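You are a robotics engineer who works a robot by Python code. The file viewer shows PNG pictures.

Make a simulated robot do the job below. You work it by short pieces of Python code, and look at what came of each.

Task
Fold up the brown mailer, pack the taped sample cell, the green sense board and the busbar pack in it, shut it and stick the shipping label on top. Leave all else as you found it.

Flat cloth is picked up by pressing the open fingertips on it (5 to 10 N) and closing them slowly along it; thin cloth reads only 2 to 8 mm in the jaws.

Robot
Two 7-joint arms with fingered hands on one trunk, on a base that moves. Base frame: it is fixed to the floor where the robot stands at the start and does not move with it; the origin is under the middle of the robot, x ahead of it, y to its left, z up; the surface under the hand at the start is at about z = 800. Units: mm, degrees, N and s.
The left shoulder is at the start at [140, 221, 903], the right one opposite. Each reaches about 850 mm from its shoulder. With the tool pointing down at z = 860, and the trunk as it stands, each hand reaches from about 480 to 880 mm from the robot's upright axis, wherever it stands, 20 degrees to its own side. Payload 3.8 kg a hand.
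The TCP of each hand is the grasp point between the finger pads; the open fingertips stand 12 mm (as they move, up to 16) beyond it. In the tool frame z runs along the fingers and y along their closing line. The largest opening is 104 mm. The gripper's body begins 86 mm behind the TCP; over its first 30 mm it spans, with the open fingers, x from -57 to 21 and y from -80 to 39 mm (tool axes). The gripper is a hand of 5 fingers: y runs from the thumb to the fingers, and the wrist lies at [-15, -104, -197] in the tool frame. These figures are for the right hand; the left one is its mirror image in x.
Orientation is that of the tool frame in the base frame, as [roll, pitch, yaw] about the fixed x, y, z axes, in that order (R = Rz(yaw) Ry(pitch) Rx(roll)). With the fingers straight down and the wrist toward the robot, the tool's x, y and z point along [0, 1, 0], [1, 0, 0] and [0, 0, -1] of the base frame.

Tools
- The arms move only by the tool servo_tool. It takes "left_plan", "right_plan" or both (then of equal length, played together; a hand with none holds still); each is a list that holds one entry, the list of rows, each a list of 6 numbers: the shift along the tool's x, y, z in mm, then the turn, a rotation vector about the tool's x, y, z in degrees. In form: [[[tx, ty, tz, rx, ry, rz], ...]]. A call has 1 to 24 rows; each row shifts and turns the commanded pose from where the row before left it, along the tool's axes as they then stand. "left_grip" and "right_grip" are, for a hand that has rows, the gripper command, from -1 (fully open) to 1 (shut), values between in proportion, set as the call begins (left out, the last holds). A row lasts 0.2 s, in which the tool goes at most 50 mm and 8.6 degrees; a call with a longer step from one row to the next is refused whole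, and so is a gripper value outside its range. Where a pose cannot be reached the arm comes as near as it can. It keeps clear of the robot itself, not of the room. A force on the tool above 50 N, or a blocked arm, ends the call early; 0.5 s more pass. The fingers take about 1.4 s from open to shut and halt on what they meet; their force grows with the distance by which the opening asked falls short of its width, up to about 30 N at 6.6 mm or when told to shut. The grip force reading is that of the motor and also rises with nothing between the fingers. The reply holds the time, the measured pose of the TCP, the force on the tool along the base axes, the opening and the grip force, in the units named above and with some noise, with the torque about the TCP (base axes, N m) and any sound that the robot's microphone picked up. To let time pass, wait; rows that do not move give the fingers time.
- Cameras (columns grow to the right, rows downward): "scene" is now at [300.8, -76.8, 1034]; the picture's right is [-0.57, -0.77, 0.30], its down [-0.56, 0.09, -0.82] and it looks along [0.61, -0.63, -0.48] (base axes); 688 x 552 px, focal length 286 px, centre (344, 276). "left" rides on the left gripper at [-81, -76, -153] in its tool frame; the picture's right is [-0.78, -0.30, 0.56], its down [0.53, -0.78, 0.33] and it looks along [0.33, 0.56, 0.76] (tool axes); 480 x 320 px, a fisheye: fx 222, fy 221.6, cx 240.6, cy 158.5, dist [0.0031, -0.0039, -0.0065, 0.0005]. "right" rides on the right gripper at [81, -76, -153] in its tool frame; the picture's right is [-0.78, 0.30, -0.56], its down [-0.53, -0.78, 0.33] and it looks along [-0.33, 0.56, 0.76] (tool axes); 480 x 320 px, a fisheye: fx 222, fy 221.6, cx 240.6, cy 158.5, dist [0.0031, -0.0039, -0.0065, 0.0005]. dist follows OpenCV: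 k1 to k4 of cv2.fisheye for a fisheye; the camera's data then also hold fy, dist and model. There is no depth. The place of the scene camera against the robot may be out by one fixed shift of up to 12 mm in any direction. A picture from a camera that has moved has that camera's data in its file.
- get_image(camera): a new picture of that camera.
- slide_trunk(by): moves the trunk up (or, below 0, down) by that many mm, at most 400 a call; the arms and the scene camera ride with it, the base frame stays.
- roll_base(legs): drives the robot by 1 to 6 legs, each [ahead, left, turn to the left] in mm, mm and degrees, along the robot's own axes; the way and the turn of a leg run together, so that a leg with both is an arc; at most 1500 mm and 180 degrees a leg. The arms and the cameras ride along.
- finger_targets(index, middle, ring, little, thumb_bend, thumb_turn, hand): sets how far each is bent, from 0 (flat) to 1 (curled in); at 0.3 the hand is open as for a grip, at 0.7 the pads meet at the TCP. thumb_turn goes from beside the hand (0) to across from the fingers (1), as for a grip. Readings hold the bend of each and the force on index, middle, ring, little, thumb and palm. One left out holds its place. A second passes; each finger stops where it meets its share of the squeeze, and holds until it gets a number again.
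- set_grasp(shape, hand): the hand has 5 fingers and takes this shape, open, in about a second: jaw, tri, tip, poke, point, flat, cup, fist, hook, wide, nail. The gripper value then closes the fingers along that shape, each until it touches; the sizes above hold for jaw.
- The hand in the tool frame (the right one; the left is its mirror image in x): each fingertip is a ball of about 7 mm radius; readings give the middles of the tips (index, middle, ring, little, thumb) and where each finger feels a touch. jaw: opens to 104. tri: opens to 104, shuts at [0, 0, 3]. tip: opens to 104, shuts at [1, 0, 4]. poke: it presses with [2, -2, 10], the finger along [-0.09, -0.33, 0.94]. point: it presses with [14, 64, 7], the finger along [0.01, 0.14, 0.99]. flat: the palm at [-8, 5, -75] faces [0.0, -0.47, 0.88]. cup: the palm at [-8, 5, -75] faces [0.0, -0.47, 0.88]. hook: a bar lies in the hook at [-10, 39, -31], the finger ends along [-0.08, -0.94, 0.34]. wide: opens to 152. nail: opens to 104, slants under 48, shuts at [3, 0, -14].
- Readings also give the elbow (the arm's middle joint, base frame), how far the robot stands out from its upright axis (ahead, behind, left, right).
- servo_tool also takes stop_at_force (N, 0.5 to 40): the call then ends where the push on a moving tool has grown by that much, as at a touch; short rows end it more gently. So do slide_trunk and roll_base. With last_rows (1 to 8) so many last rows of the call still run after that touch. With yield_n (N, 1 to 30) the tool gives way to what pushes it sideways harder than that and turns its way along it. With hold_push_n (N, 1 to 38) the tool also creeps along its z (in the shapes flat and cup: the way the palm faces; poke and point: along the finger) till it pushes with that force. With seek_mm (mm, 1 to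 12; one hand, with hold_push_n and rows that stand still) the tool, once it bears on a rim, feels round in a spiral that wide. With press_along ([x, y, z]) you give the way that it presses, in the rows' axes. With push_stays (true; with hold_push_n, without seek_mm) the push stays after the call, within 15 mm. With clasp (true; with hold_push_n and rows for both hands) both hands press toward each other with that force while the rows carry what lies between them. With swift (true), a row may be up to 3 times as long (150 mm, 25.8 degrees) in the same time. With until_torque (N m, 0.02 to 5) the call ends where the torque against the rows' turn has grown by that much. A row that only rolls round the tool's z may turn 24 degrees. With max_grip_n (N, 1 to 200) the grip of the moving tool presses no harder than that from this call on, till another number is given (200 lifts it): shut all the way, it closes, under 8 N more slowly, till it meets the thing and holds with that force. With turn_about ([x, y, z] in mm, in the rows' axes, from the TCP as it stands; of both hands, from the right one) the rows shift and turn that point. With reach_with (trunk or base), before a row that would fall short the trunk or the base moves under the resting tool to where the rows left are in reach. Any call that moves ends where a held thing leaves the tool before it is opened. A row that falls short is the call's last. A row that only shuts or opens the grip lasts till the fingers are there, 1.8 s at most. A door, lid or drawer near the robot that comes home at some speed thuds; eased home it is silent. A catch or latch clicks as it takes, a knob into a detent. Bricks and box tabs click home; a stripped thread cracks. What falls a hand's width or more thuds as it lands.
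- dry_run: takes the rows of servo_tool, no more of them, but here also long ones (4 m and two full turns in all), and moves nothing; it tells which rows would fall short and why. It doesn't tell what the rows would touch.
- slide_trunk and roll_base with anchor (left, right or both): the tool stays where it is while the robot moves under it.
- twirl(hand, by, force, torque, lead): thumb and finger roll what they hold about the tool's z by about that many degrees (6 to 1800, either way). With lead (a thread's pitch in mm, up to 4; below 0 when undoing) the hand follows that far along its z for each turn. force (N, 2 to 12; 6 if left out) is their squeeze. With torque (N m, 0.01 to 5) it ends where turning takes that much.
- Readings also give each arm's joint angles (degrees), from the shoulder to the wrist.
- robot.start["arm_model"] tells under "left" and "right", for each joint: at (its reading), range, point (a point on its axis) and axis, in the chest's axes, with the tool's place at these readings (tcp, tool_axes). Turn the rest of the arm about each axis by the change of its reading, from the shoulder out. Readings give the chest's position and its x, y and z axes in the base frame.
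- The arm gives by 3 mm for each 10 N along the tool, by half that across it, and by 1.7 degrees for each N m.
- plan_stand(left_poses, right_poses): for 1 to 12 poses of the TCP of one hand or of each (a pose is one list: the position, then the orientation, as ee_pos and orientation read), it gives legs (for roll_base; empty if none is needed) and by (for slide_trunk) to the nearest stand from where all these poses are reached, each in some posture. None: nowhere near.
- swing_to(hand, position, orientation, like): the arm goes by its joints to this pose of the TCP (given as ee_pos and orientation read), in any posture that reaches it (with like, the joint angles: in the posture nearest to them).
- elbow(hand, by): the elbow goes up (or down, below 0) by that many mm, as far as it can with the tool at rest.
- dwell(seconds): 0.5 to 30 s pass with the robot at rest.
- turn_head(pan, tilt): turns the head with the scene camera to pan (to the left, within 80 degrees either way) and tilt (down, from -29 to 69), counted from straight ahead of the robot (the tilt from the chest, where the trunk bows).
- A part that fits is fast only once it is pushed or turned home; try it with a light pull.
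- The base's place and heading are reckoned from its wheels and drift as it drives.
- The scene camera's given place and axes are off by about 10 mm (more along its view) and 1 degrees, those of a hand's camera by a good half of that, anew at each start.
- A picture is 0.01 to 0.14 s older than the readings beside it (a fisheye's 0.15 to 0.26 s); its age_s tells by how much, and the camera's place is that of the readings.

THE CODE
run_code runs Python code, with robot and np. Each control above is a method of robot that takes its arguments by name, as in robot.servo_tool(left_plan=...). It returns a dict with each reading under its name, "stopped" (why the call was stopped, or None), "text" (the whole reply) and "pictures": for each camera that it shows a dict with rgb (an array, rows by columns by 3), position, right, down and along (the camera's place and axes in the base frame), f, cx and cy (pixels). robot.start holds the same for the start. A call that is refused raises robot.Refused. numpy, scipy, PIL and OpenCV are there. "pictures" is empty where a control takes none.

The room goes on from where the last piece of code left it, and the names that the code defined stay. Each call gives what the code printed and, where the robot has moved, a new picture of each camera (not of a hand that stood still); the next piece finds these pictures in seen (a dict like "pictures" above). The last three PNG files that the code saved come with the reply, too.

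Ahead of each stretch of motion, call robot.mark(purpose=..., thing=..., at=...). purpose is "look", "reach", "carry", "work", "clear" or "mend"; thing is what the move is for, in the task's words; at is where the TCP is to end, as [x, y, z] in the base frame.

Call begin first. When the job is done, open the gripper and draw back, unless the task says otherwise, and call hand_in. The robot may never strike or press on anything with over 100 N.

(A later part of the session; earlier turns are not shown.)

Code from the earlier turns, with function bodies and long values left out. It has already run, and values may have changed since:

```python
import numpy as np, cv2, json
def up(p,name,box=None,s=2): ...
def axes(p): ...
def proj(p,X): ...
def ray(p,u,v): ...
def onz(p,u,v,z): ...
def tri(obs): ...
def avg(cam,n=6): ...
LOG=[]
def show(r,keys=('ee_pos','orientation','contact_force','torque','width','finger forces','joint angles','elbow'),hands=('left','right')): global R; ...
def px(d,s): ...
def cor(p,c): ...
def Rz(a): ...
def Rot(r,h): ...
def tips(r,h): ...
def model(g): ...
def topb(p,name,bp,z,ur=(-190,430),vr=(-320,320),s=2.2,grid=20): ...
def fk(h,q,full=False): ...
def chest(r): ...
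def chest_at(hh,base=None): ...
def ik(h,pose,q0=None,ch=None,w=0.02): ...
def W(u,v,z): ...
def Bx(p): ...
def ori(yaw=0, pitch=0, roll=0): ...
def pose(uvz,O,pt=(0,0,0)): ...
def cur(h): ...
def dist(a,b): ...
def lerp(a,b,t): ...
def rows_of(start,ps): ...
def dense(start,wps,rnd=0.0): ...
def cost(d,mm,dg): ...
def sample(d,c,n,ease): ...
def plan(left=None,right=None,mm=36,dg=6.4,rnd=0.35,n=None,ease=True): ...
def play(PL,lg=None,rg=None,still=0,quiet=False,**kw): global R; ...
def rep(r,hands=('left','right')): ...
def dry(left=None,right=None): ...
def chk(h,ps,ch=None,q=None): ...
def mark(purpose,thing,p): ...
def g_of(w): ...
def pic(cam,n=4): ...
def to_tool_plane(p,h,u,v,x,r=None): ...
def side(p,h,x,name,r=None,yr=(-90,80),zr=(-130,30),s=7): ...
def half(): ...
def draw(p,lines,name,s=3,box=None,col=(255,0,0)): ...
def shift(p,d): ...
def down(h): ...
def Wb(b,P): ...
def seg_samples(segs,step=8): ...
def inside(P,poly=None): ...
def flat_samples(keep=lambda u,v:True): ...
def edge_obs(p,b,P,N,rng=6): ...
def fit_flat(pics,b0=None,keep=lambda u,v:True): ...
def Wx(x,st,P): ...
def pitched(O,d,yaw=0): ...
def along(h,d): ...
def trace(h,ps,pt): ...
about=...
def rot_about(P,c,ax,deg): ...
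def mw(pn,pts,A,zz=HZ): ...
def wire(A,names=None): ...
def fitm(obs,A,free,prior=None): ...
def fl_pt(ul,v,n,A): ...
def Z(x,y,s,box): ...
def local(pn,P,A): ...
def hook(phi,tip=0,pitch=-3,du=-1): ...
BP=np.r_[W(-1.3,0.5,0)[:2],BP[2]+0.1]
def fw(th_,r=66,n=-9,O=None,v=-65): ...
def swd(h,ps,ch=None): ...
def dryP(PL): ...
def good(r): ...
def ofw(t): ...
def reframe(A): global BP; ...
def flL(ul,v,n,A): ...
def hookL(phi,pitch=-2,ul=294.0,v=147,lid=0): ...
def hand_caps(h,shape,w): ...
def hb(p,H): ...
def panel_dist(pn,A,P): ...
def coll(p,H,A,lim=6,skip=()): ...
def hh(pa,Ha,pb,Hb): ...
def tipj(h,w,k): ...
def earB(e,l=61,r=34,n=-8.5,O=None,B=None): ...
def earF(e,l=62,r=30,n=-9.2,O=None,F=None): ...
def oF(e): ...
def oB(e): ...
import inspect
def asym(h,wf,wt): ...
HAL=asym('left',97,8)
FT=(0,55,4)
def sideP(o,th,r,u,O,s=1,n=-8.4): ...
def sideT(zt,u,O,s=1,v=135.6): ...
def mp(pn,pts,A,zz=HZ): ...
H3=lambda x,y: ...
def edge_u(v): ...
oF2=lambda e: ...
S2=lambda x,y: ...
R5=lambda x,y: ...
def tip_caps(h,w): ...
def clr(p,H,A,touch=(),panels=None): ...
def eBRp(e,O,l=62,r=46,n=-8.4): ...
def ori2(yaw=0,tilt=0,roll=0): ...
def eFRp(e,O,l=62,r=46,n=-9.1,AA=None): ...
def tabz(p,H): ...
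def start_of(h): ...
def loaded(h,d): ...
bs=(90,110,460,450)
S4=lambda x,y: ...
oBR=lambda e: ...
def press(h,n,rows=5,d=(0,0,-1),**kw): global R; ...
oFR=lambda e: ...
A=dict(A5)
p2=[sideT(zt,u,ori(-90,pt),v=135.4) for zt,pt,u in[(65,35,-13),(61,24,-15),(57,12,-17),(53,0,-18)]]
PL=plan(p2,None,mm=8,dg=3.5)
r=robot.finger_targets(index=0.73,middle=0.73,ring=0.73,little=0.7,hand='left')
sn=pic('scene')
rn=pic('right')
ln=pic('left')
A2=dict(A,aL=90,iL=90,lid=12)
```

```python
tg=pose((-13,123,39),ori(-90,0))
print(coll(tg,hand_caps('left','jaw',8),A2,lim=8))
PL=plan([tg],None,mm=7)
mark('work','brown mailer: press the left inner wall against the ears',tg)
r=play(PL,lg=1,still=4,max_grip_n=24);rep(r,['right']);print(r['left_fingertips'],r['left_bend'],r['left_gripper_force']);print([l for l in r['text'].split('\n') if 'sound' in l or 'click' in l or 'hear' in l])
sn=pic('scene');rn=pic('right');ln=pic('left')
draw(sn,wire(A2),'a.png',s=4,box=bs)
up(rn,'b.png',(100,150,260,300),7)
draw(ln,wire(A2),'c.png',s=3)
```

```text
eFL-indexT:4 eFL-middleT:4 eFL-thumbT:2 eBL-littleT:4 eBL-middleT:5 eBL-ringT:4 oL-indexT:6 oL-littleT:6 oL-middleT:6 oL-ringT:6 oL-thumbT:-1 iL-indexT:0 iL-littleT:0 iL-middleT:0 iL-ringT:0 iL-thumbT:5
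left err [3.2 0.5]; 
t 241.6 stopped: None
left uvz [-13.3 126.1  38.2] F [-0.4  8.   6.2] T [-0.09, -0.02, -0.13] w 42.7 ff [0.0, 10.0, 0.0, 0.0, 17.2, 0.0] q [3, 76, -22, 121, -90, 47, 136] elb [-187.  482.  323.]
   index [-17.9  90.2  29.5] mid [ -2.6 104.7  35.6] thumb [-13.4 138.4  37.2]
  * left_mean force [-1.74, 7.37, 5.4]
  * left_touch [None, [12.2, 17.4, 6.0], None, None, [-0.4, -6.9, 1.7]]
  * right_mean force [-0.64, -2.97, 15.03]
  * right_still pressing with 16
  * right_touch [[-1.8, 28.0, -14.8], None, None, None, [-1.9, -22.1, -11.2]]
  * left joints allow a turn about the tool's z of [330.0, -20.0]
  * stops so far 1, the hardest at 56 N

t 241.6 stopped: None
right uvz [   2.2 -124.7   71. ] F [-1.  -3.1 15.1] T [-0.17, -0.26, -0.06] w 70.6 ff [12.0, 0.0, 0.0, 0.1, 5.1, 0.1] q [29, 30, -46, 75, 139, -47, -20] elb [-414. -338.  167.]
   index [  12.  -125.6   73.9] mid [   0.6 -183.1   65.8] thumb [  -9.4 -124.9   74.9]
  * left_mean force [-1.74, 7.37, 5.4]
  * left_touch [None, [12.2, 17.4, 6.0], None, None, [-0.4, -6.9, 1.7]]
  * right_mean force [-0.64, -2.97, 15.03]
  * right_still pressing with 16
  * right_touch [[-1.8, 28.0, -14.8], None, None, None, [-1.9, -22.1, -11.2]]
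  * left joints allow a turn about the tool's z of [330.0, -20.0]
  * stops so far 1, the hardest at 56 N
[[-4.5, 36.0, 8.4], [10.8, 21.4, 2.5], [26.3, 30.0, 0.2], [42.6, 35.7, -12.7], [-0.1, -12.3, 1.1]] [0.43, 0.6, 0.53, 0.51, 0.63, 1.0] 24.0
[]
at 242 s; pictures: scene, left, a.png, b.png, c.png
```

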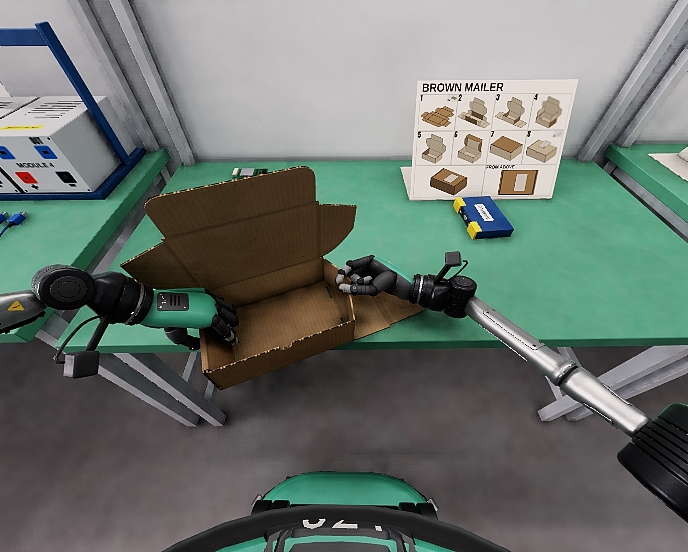

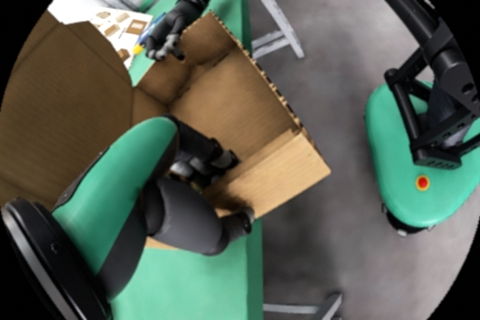

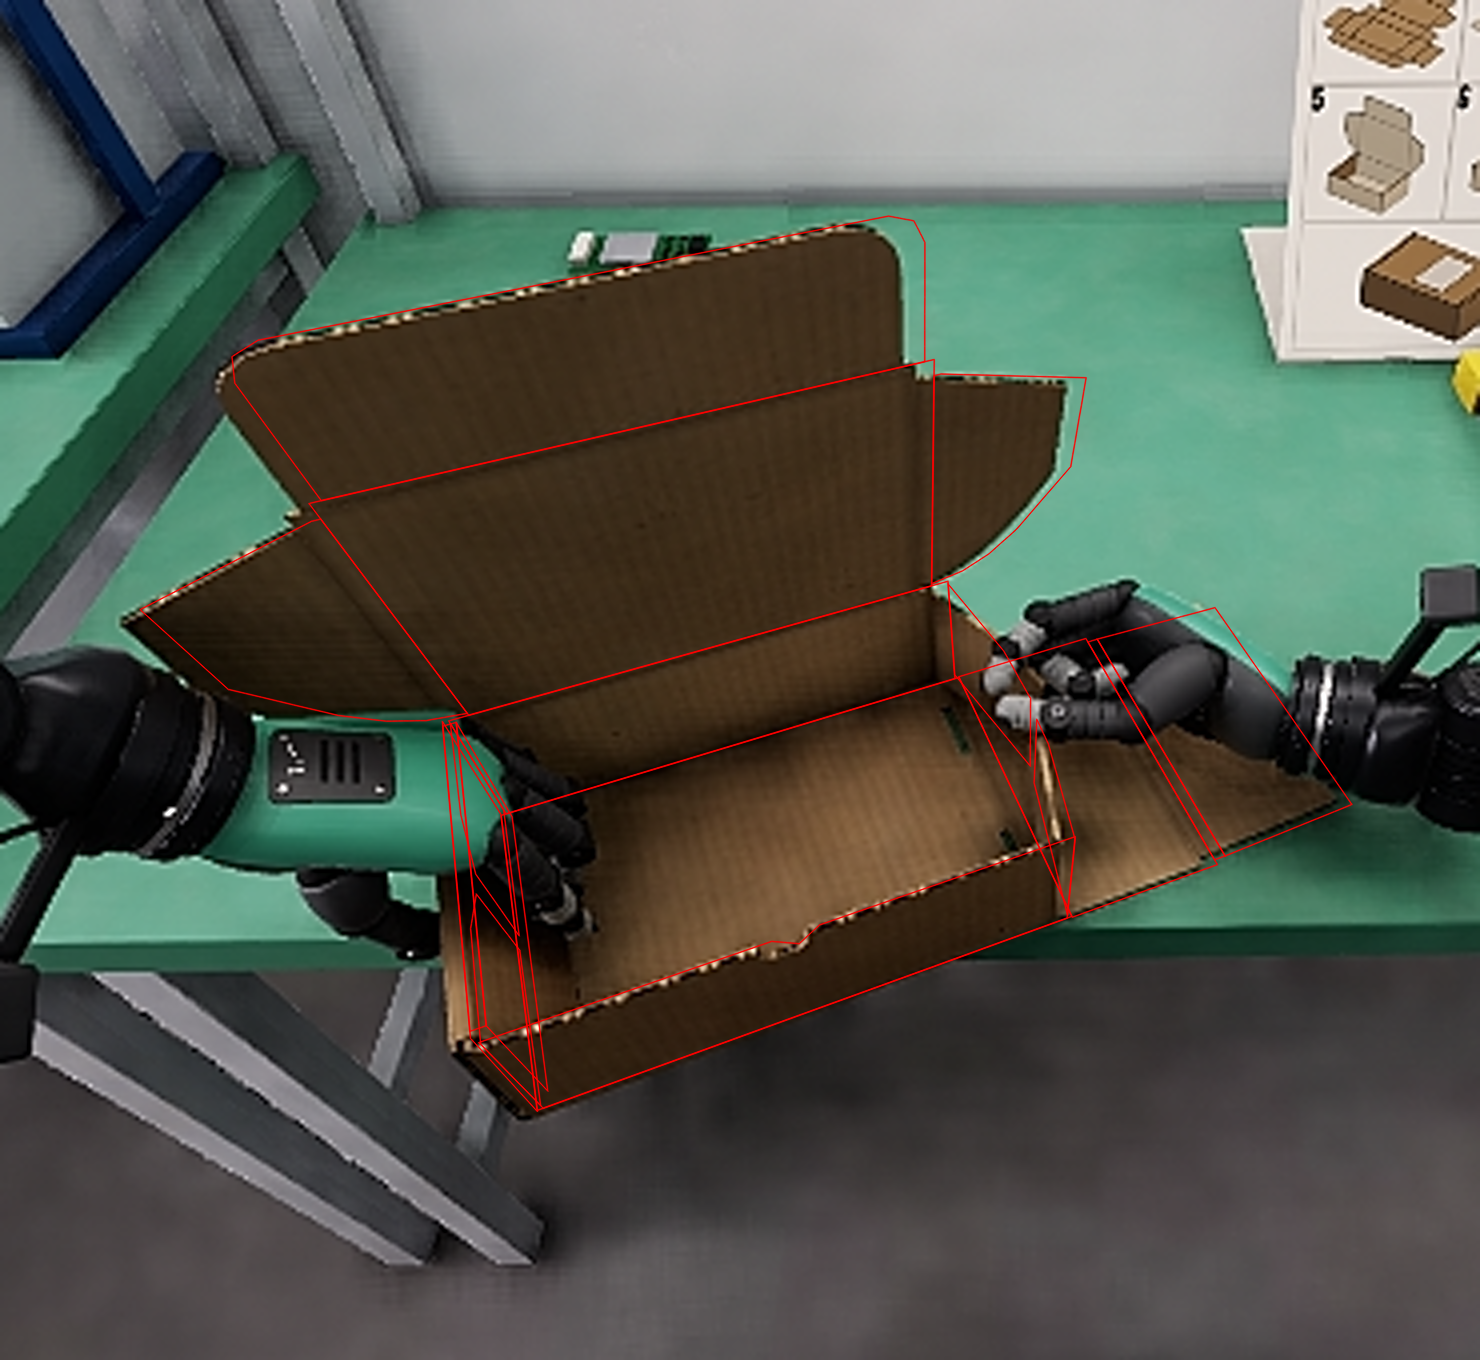

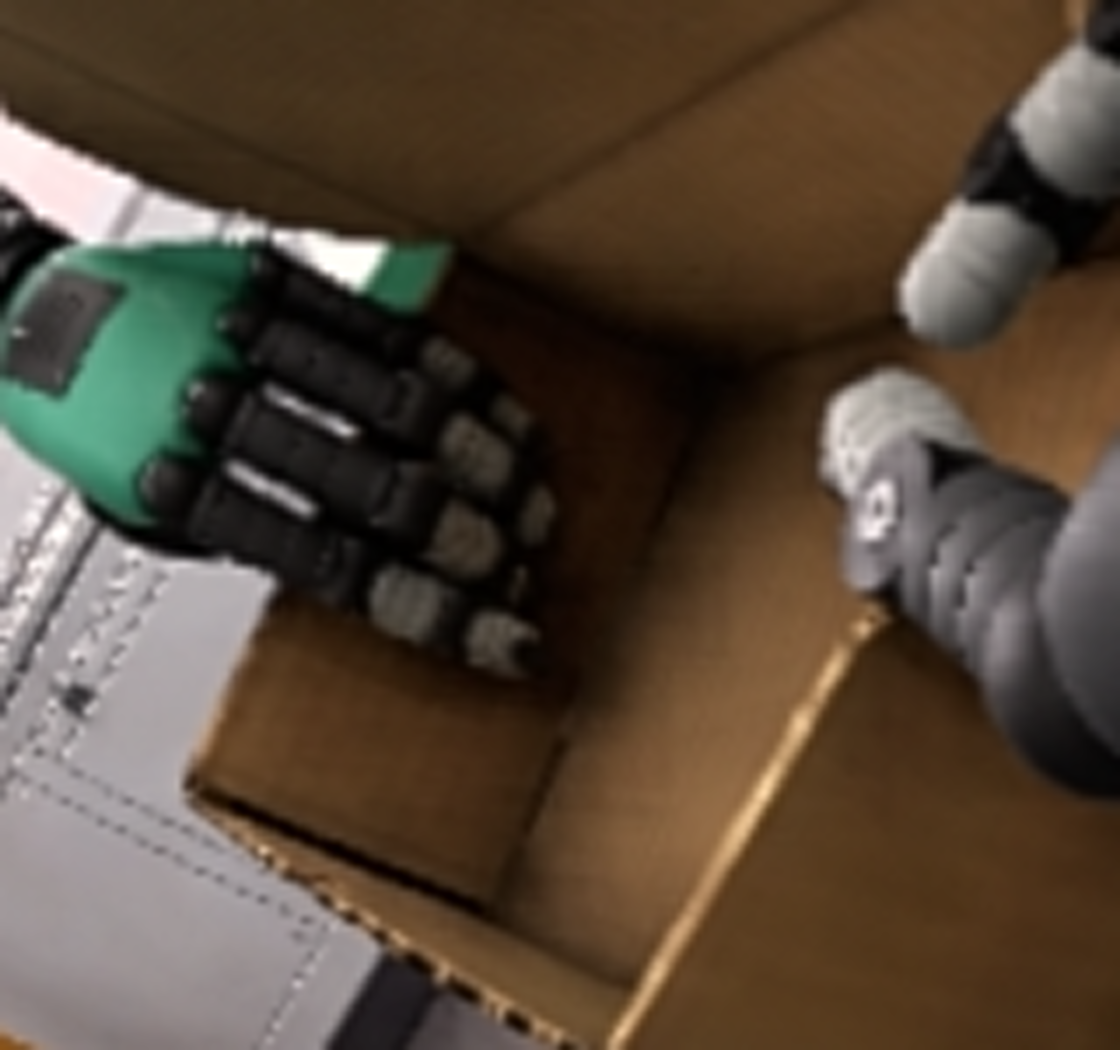

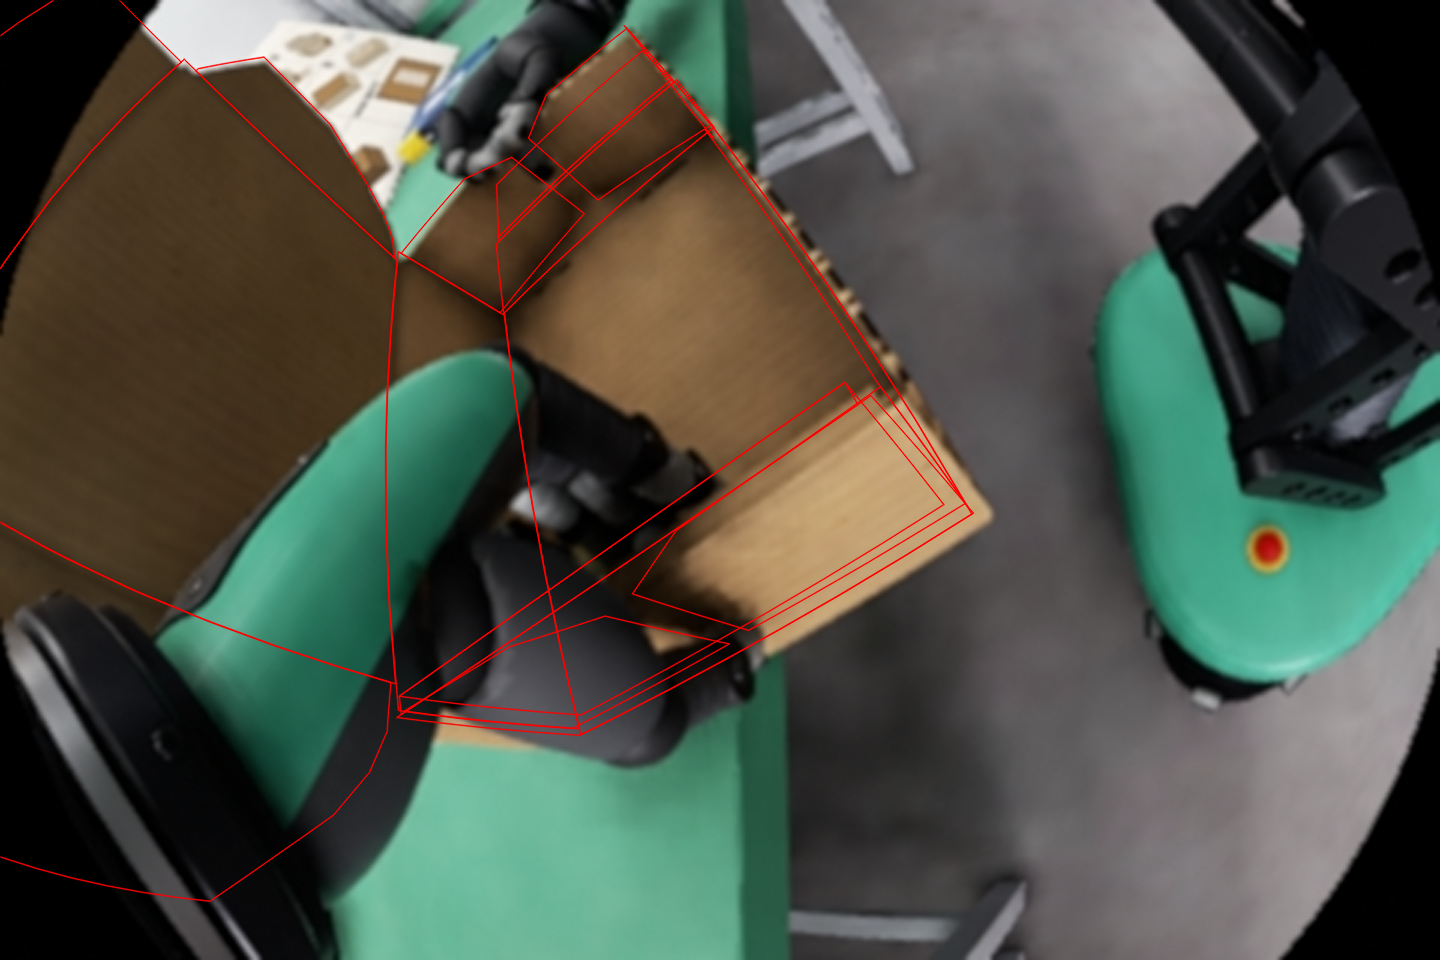

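```python
A.update(dv=6.5,aL=90,iL=72,lid=12);reframe(A)
r=robot.finger_targets(index=0.76,middle=0.76,ring=0.76,little=0.72,hand='left');R=r;LOG.append(r);rep(r,['left','right']);print(r['left_fingertips'],r['left_bend'],r['left_gripper_force'])
sn=pic('scene');rn=pic('right');ln=pic('left')
draw(sn,wire(A),'a.png',s=8,box=(170,270,290,400))
draw(rn,wire(A),'b.png',s=7,box=(100,150,260,300))
up(ln,'c.png',(180,90,350,240),7)
```

```text
t 243.0 stopped: None
left uvz [-13.6 116.8  39.6] F [ 0.1 -1.2  7.1] T [0.09, 0.07, -0.43] w 19.0 ff [6.3, 4.8, 6.2, 5.4, 22.0, 0.1] q [4, 76, -22, 121, -90, 48, 136] elb [-186.  474.  316.]
   index [-21.8  99.1  32.4] mid [ -1.3 100.4  35.9] thumb [-14.9 133.   36.4]
right uvz [   2.8 -130.6   70.9] F [-1.  -2.9 15.8] T [-0.17, -0.26, -0.03] w 70.6 ff [11.9, 0.4, 0.0, 0.0, 4.9, 0.0] q [29, 30, -46, 75, 139, -47, -20] elb [-414. -344.  167.]
   index [  13.6 -132.    73.8] mid [   1.2 -189.1   65.7] thumb [  -8.8 -130.8   74.8]
  * left_mean force [-0.77, 3.92, 5.97]
  * left_touch [[-7.9, 12.7, 8.7], [12.0, 12.0, 5.8], [30.2, 9.1, 0.5], [42.6, 4.6, -12.1], [-0.2, -10.6, 1.8]]
  * right_mean force [-0.42, -2.17, 15.82]
  * right_still pressing with 16
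  * right_touch [[-1.4, 29.2, -15.5], [-11.7, 13.7, -26.0], None, None, [-2.0, -22.7, -10.8]]
  * stops so far 1, the hardest at 56 N
[[-8.0, 17.8, 7.0], [12.5, 16.3, 3.6], [27.7, 13.5, -4.3], [42.3, 9.4, -14.2], [-1.4, -16.2, 3.3]] [0.57, 0.63, 0.69, 0.71, 0.63, 1.0] 22.3
at 243 s; pictures: scene, left, a.png, b.png, c.png
```

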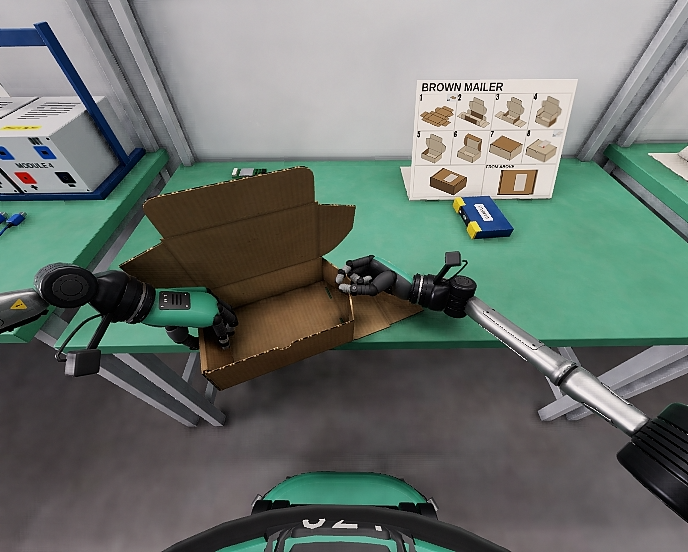

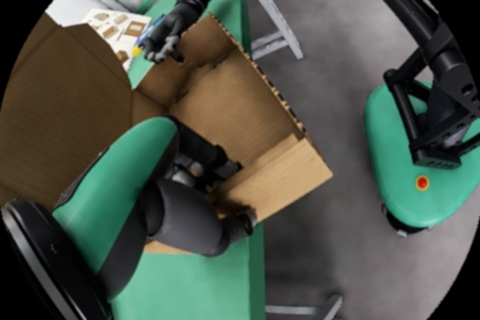

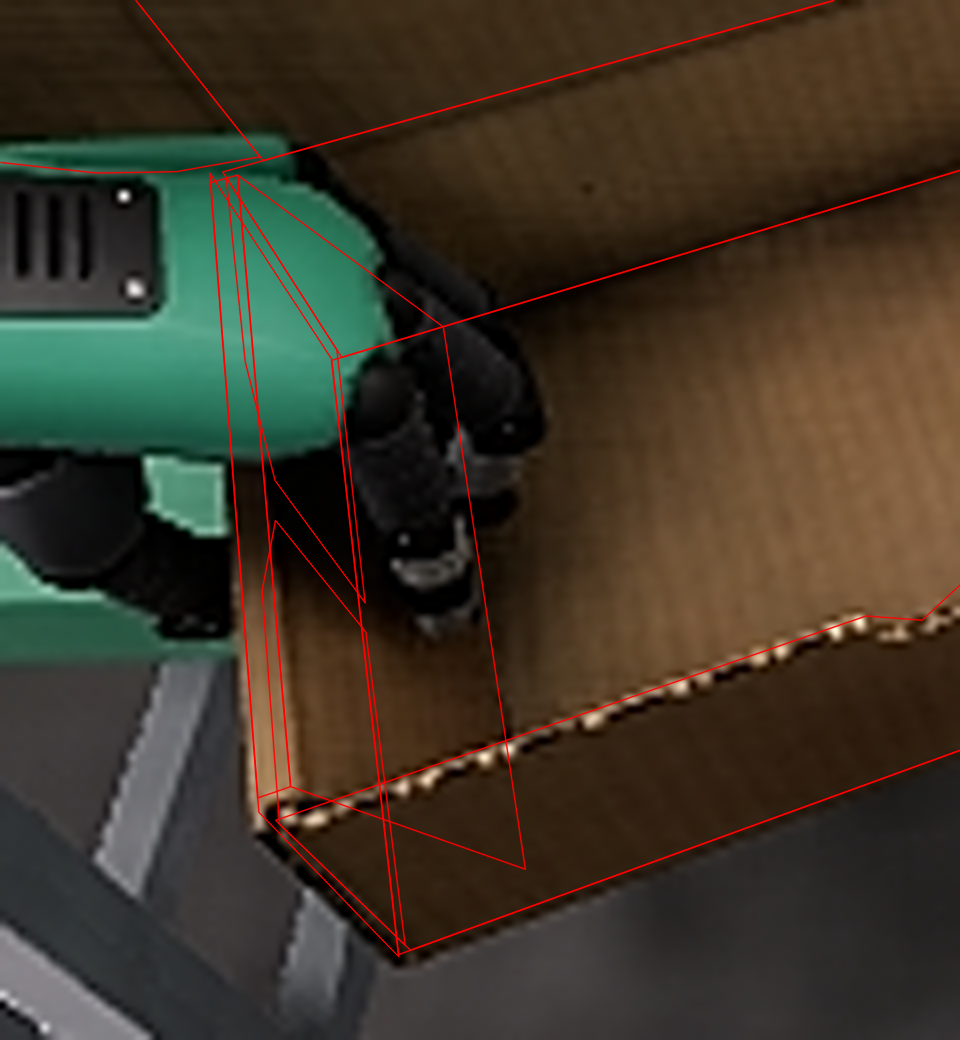

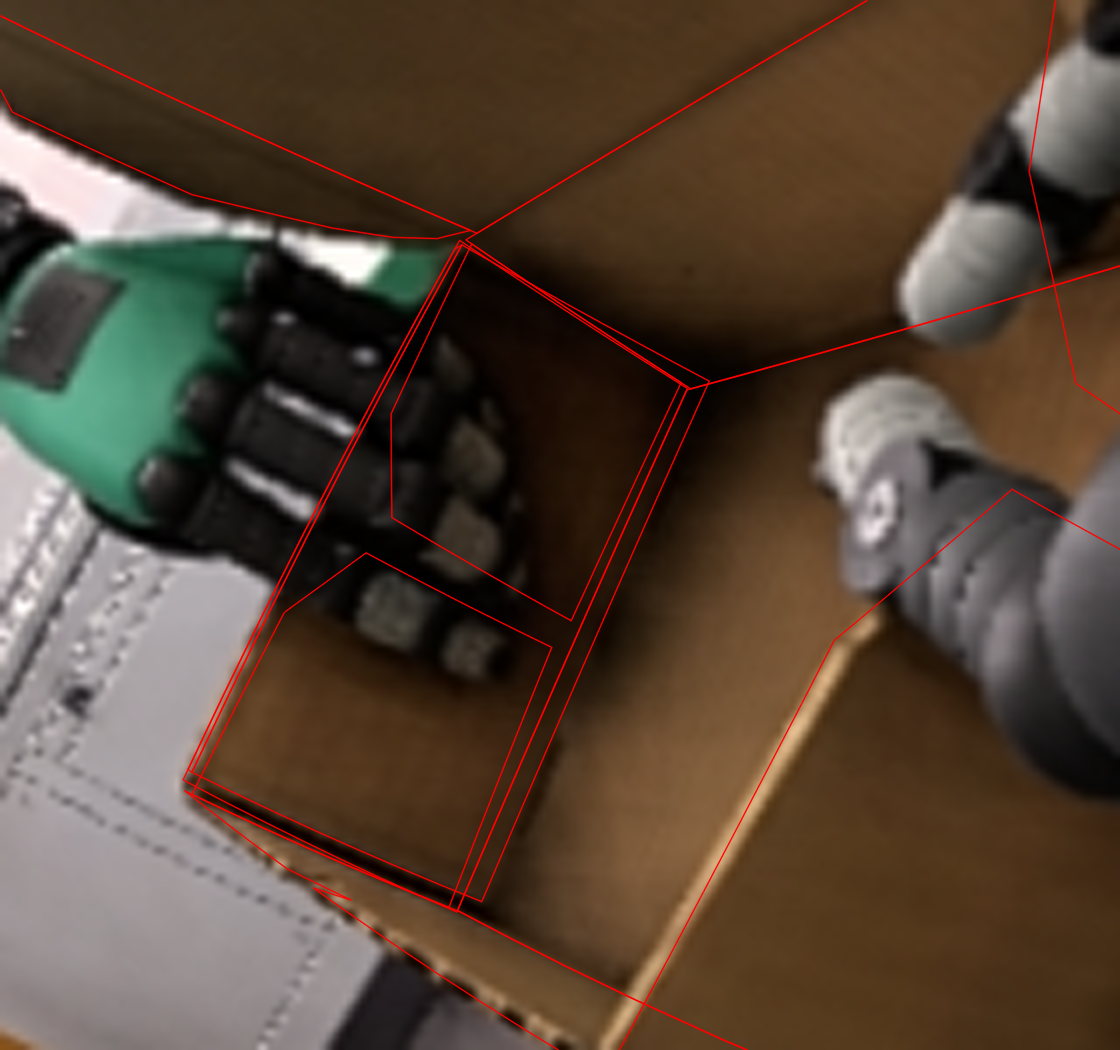

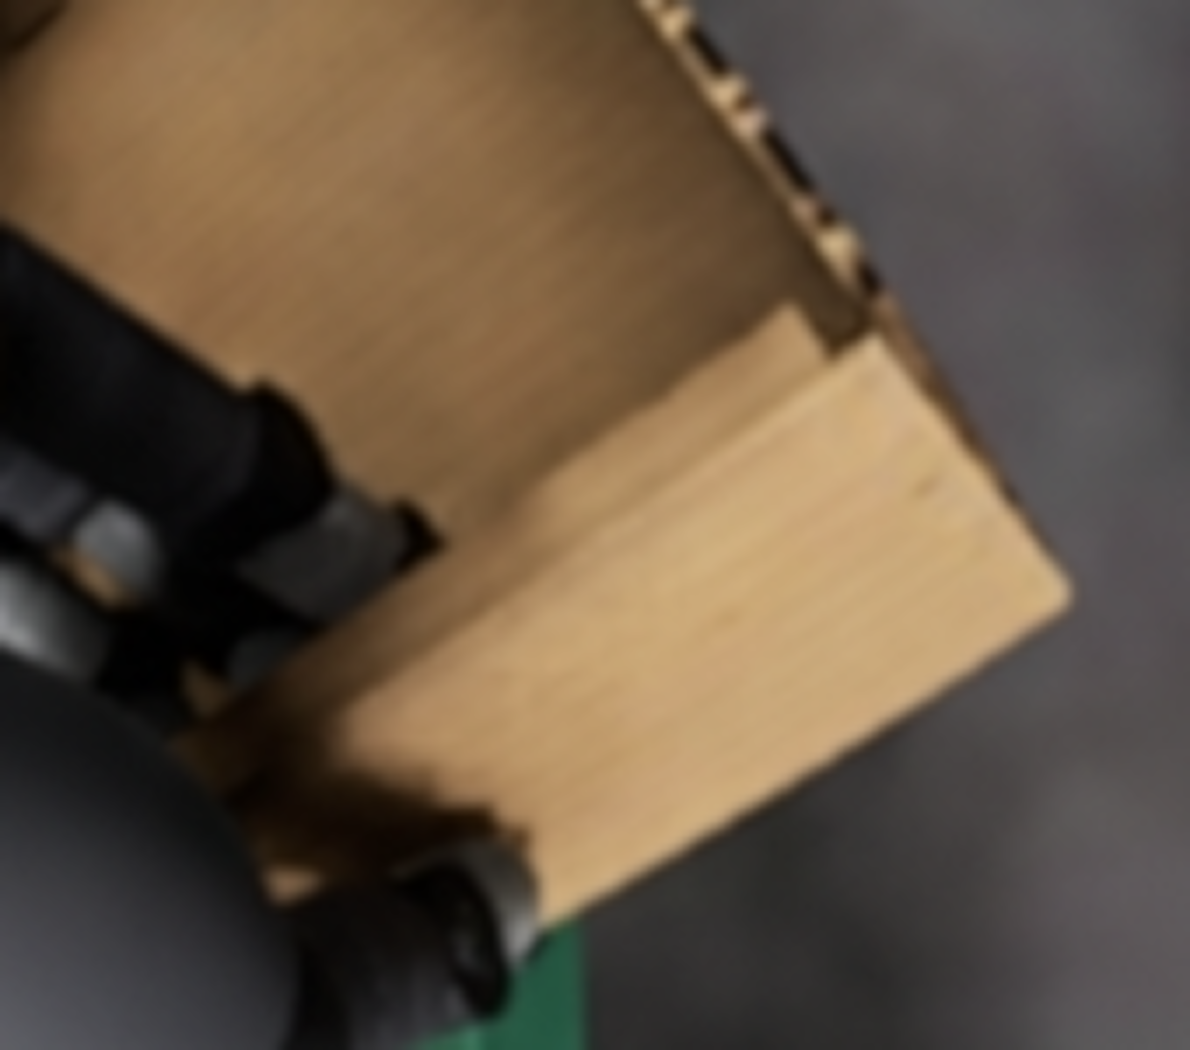

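```python
c=cur('left');pt=c[0]+c[1]@np.array([0,-11,2.])
ax=Rz(BP[2])@np.array([-1.,0,0])
tg=shift(about(c,pt,ax,14),(0,0,2))
print(Bx(tg[0]+tg[1]@np.array([0,16,4.])).round(1),Bx(c[0]+c[1]@np.array([0,16,4.])).round(1),Bx(tg[0]+tg[1]@np.array([0,0,-100.])).round(1))
PL=plan([tg],None,mm=8,dg=3.5);dryP(PL)
```

```text
[ 32.  -99.4 -31.4] [-13.8 100.8  35.5] [ 26.3 -60.   66. ]
28 rows; every row is in reach
left shoulder-wrist 362 473;
at 243 s; pictures: scene
```

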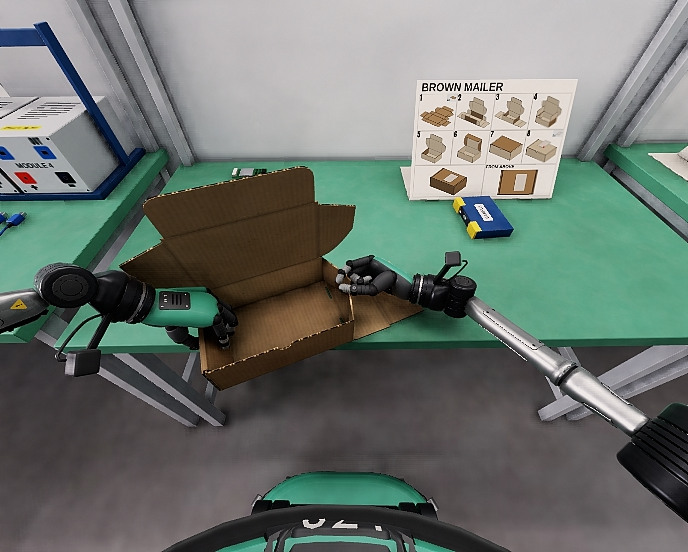

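```python
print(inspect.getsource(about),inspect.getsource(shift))
ptb=Bx(pt)
tg=shift(about(c,ptb,(-1,0,0),14),(0,0,2))
f1=Bx(tg[0]+tg[1]@np.array([0,16,4.]));f0=Bx(c[0]+c[1]@np.array([0,16,4.]));print(f1.round(1),f0.round(1),Bx(tg[0]+tg[1]@np.array([0,0,-100.])).round(1))
PL=plan([tg],None,mm=8,dg=3.5)
if dryP(PL) and len(PL['left'])<=6 and 4<f1[2]-f0[2]<12 and abs(f1[1]-f0[1])<4:
    mark('work','brown mailer: press the left inner wall out to its slots',tg)
    r=play(PL,still=2,max_grip_n=200);rep(r,['right']);print(r['left_fingertips'],r['left_bend'],r['left_gripper_force'])
    sn=pic('scene');rn=pic('right');ln=pic('left')
    draw(sn,wire(A),'a.png',s=8,box=(170,270,290,400))
    draw(rn,wire(A),'b.png',s=7,box=(100,150,260,300))
    up(ln,'c.png',(180,90,350,240),7)
```

```text
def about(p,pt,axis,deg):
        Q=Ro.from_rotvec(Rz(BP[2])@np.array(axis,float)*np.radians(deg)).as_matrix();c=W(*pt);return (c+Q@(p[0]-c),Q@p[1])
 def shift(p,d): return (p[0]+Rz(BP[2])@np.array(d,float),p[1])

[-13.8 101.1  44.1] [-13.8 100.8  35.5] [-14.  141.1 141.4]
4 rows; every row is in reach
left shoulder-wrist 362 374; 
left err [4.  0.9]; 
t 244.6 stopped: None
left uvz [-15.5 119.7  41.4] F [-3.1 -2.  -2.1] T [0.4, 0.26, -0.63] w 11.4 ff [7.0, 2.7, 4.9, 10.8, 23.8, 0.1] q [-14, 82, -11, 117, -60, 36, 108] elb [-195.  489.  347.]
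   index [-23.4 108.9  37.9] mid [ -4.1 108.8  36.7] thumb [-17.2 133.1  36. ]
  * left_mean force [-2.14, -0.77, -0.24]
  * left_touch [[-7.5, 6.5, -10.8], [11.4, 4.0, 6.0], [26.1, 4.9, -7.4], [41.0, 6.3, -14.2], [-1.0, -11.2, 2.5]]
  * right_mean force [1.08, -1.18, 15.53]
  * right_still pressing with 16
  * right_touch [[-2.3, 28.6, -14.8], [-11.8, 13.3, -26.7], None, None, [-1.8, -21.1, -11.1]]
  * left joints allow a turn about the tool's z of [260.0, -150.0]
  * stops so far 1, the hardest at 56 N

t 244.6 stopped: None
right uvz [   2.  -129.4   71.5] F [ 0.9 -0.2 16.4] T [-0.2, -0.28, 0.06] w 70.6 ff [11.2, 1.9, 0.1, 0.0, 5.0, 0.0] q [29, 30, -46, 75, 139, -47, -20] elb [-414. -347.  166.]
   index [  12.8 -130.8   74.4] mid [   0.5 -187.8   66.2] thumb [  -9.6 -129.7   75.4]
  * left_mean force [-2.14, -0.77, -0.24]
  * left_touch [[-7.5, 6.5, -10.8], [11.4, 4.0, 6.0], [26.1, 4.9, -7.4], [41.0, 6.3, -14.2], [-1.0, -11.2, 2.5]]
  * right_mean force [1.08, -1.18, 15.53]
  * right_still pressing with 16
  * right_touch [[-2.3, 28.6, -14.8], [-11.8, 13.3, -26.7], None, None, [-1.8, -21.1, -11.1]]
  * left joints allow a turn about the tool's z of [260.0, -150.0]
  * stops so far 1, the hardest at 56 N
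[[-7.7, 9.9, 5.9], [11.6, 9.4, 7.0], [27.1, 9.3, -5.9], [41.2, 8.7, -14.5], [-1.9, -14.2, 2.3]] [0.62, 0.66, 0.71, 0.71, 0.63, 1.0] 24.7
at 245 s; pictures: scene, left, a.png, b.png, c.png
```

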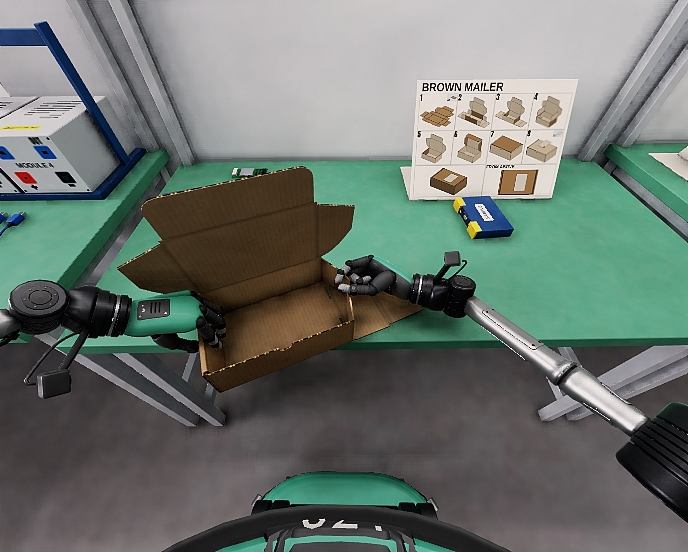

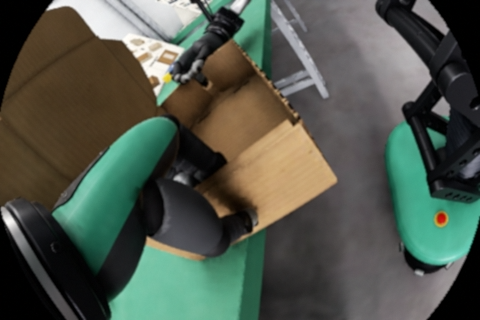

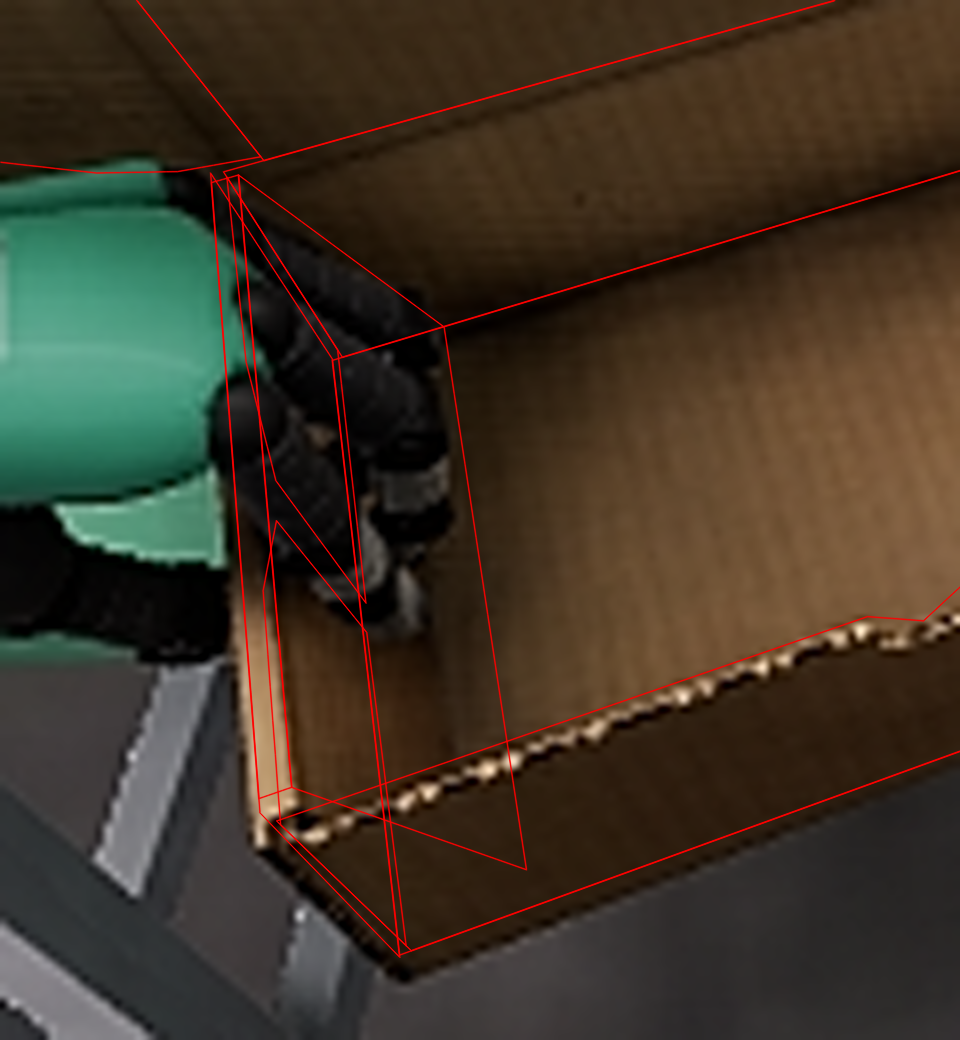

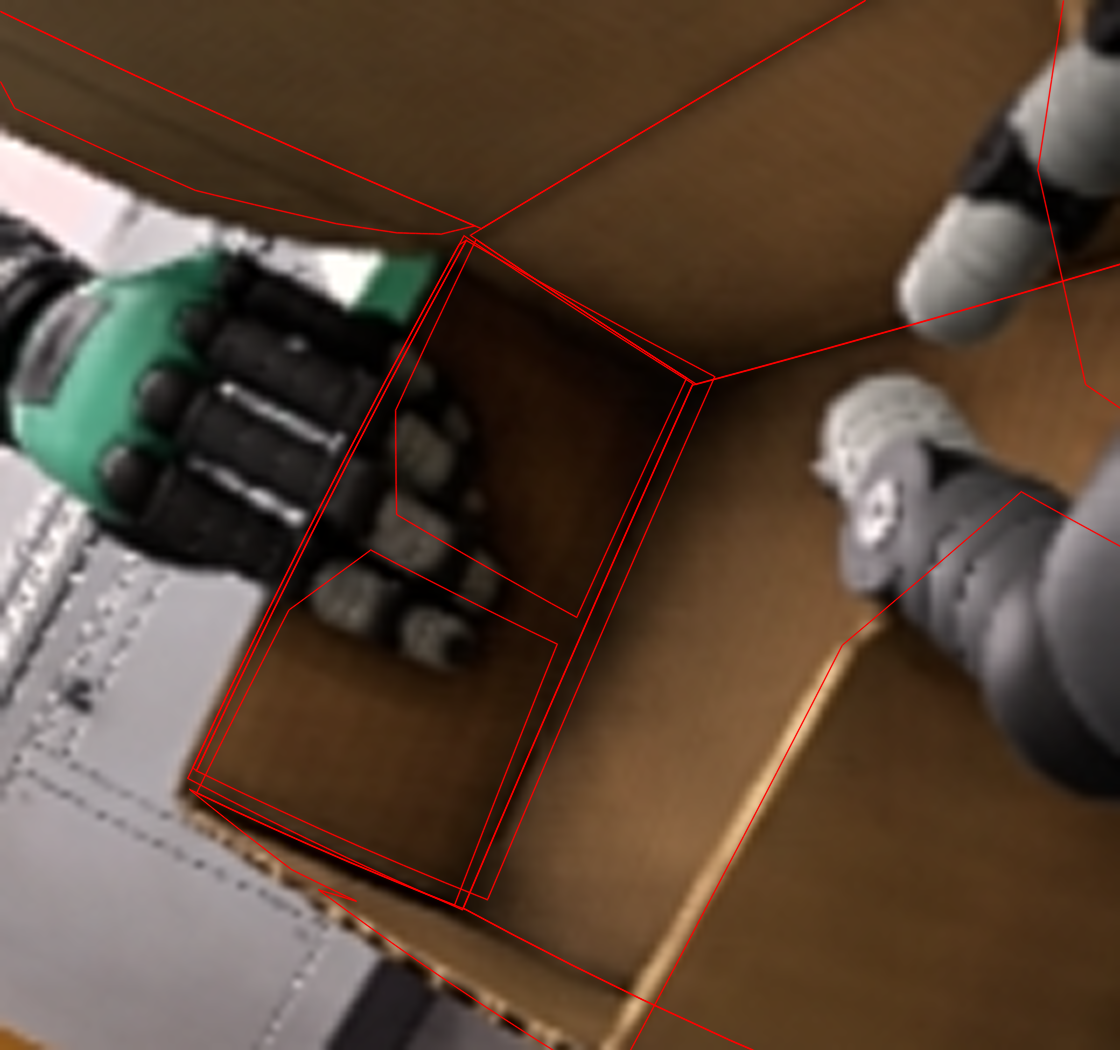

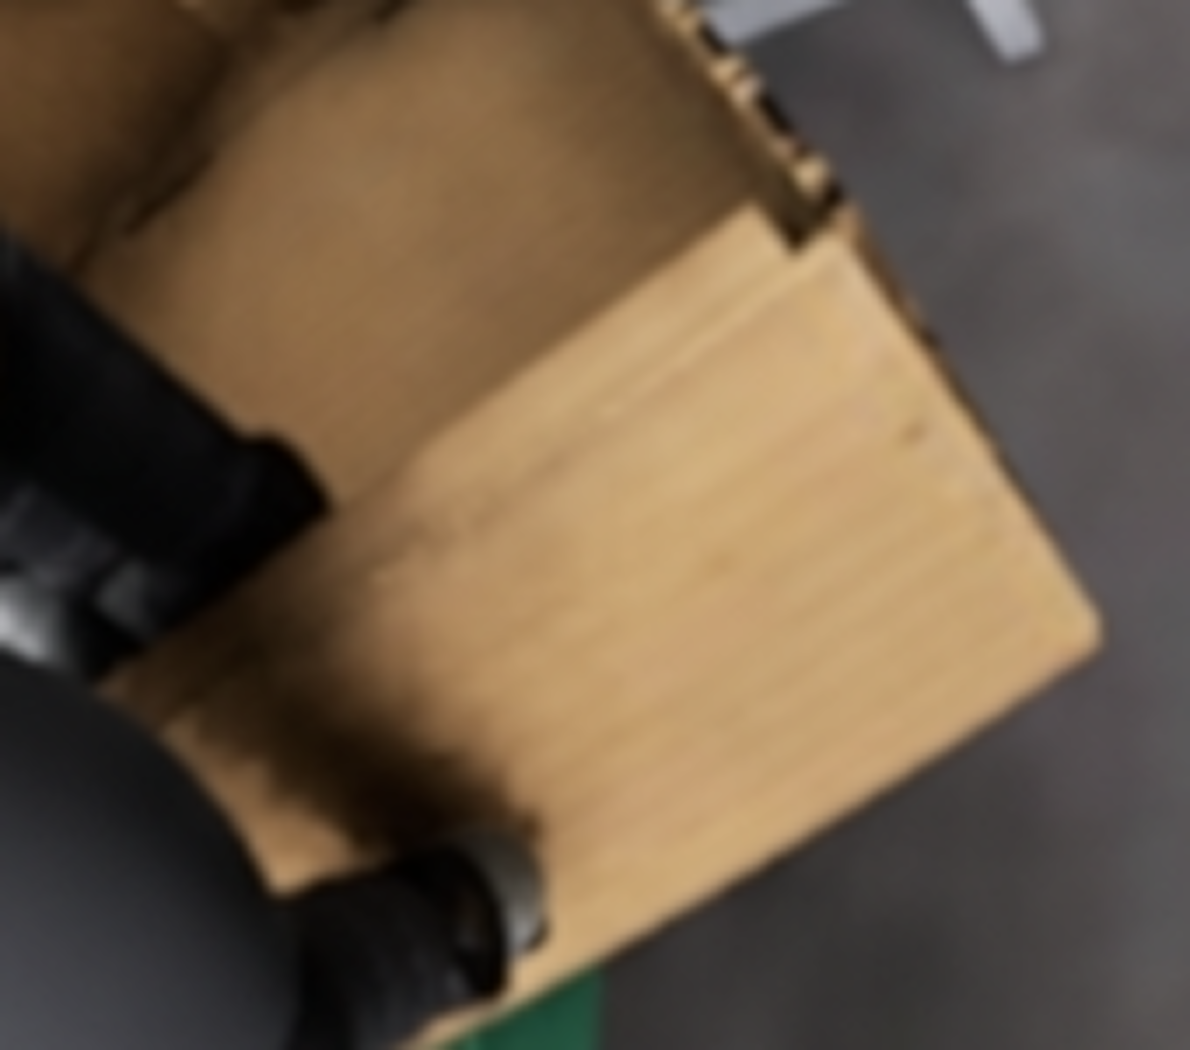

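```python
tg=pose((-13,122.5,25),ori(-90,0))
print(coll(tg,hand_caps('left','jaw',36),dict(A,iL=81),lim=8))
PL=plan([tg],None,mm=7,dg=4)
mark('work','brown mailer: press the left inner wall out to its slots',tg)
r=play({'left':[start_of('left')]+list(PL['left'])},lg=g_of(36))
def snd(r): 
    s=[l for l in r['text'].split('\n') if any(k in l.lower() for k in('sound','click','heard','thud','crack'))];print('SOUND:',s)
snd(r)
if not r['stopped']:
    r=robot.servo_tool(left_plan=[[[0]*6]*5],left_grip=1,max_grip_n=200);R=r;LOG.append(r);rep(r,['left','right']);snd(r);print(r['left_fingertips'],r['left_bend'],r['left_gripper_force'])
sn=pic('scene');rn=pic('right');ln=pic('left')
draw(sn,wire(A),'a.png',s=8,box=(170,270,290,400))
up(rn,'b.png',(100,150,260,300),7)
up(ln,'c.png',(180,90,350,240),7)
```

```text
iL-indexT:5 iL-littleT:8 iL-middleT:5 iL-ringT:5
left err [3.4 1.3]; 
t 248.5 stopped: None
left uvz [-10.  120.8  24.8] F [ 0.2 -1.2  1.5] T [-0.03, -0.03, -0.01] w 36.4 ff [0.4, 0.6, 0.1, 0.1, 0.0, 0.1] q [2, 76, -24, 119, -89, 44, 135] elb [-188.  481.  321.]
   index [-16.1  95.9  21. ] mid [ 1.6 96.8 22.5] thumb [-10.8 146.6  21.4]
  * left_touch [[-6.4, 18.5, 5.5], [10.2, 17.7, 5.1], None, None, None]
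  * right_still pressing with 16
  * right_touch [[-1.9, 29.8, -15.7], [-11.6, 14.3, -26.6], None, None, [-2.6, -21.5, -10.5]]
  * left joints allow a turn about the tool's z of [270.0, -20.0]
  * stops so far 1, the hardest at 56 N
SOUND: []

t 251.4 stopped: None
left uvz [-11.6 123.9  22.6] F [-1.7  8.2  0.2] T [0.01, -0.03, -0.02] w 15.2 ff [10.7, 3.5, 2.0, 0.1, 23.7, 0.0] q [2, 76, -24, 119, -89, 44, 134] elb [-187.  477.  323.]
   index [-17.6 109.8  21. ] mid [  0.2 109.   20.3] thumb [-12.8 128.4  22.5]
right uvz [   2.  -129.6   71.4] F [-0.  -2.4 14.2] T [-0.14, -0.28, -0.04] w 70.6 ff [11.6, 0.1, 0.0, 0.0, 5.7, 0.1] q [29, 30, -46, 75, 139, -47, -20] elb [-411. -343.  170.]
   index [  11.3 -129.9   75.3] mid [   0.3 -188.    66.1] thumb [  -8.1 -130.9   77.3]
  * left_mean force [-1.27, 3.29, 0.45]
  * left_touch [[-6.4, 9.9, 3.0], [10.8, 8.8, 1.6], [28.2, 9.5, -0.7], None, [-0.7, -0.5, 0.2]]
  * right_mean force [0.33, -2.3, 15.55]
  * right_still pressing with 16
  * right_touch [[-1.9, 27.6, -15.0], None, None, None, [-1.7, -20.4, -8.5]]
  * left joints allow a turn about the tool's z of [270.0, -20.0]
  * stops so far 1, the hardest at 56 N
SOUND: []
[[-6.3, 14.0, 1.7], [11.5, 15.1, 2.5], [27.7, 13.7, -0.7], [43.5, 14.8, -11.7], [-1.1, -4.5, 0.1]] [0.67, 0.66, 0.65, 0.66, 0.68, 1.0] 29.7
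at 251 s; pictures: scene, left, a.png, b.png, c.png
```

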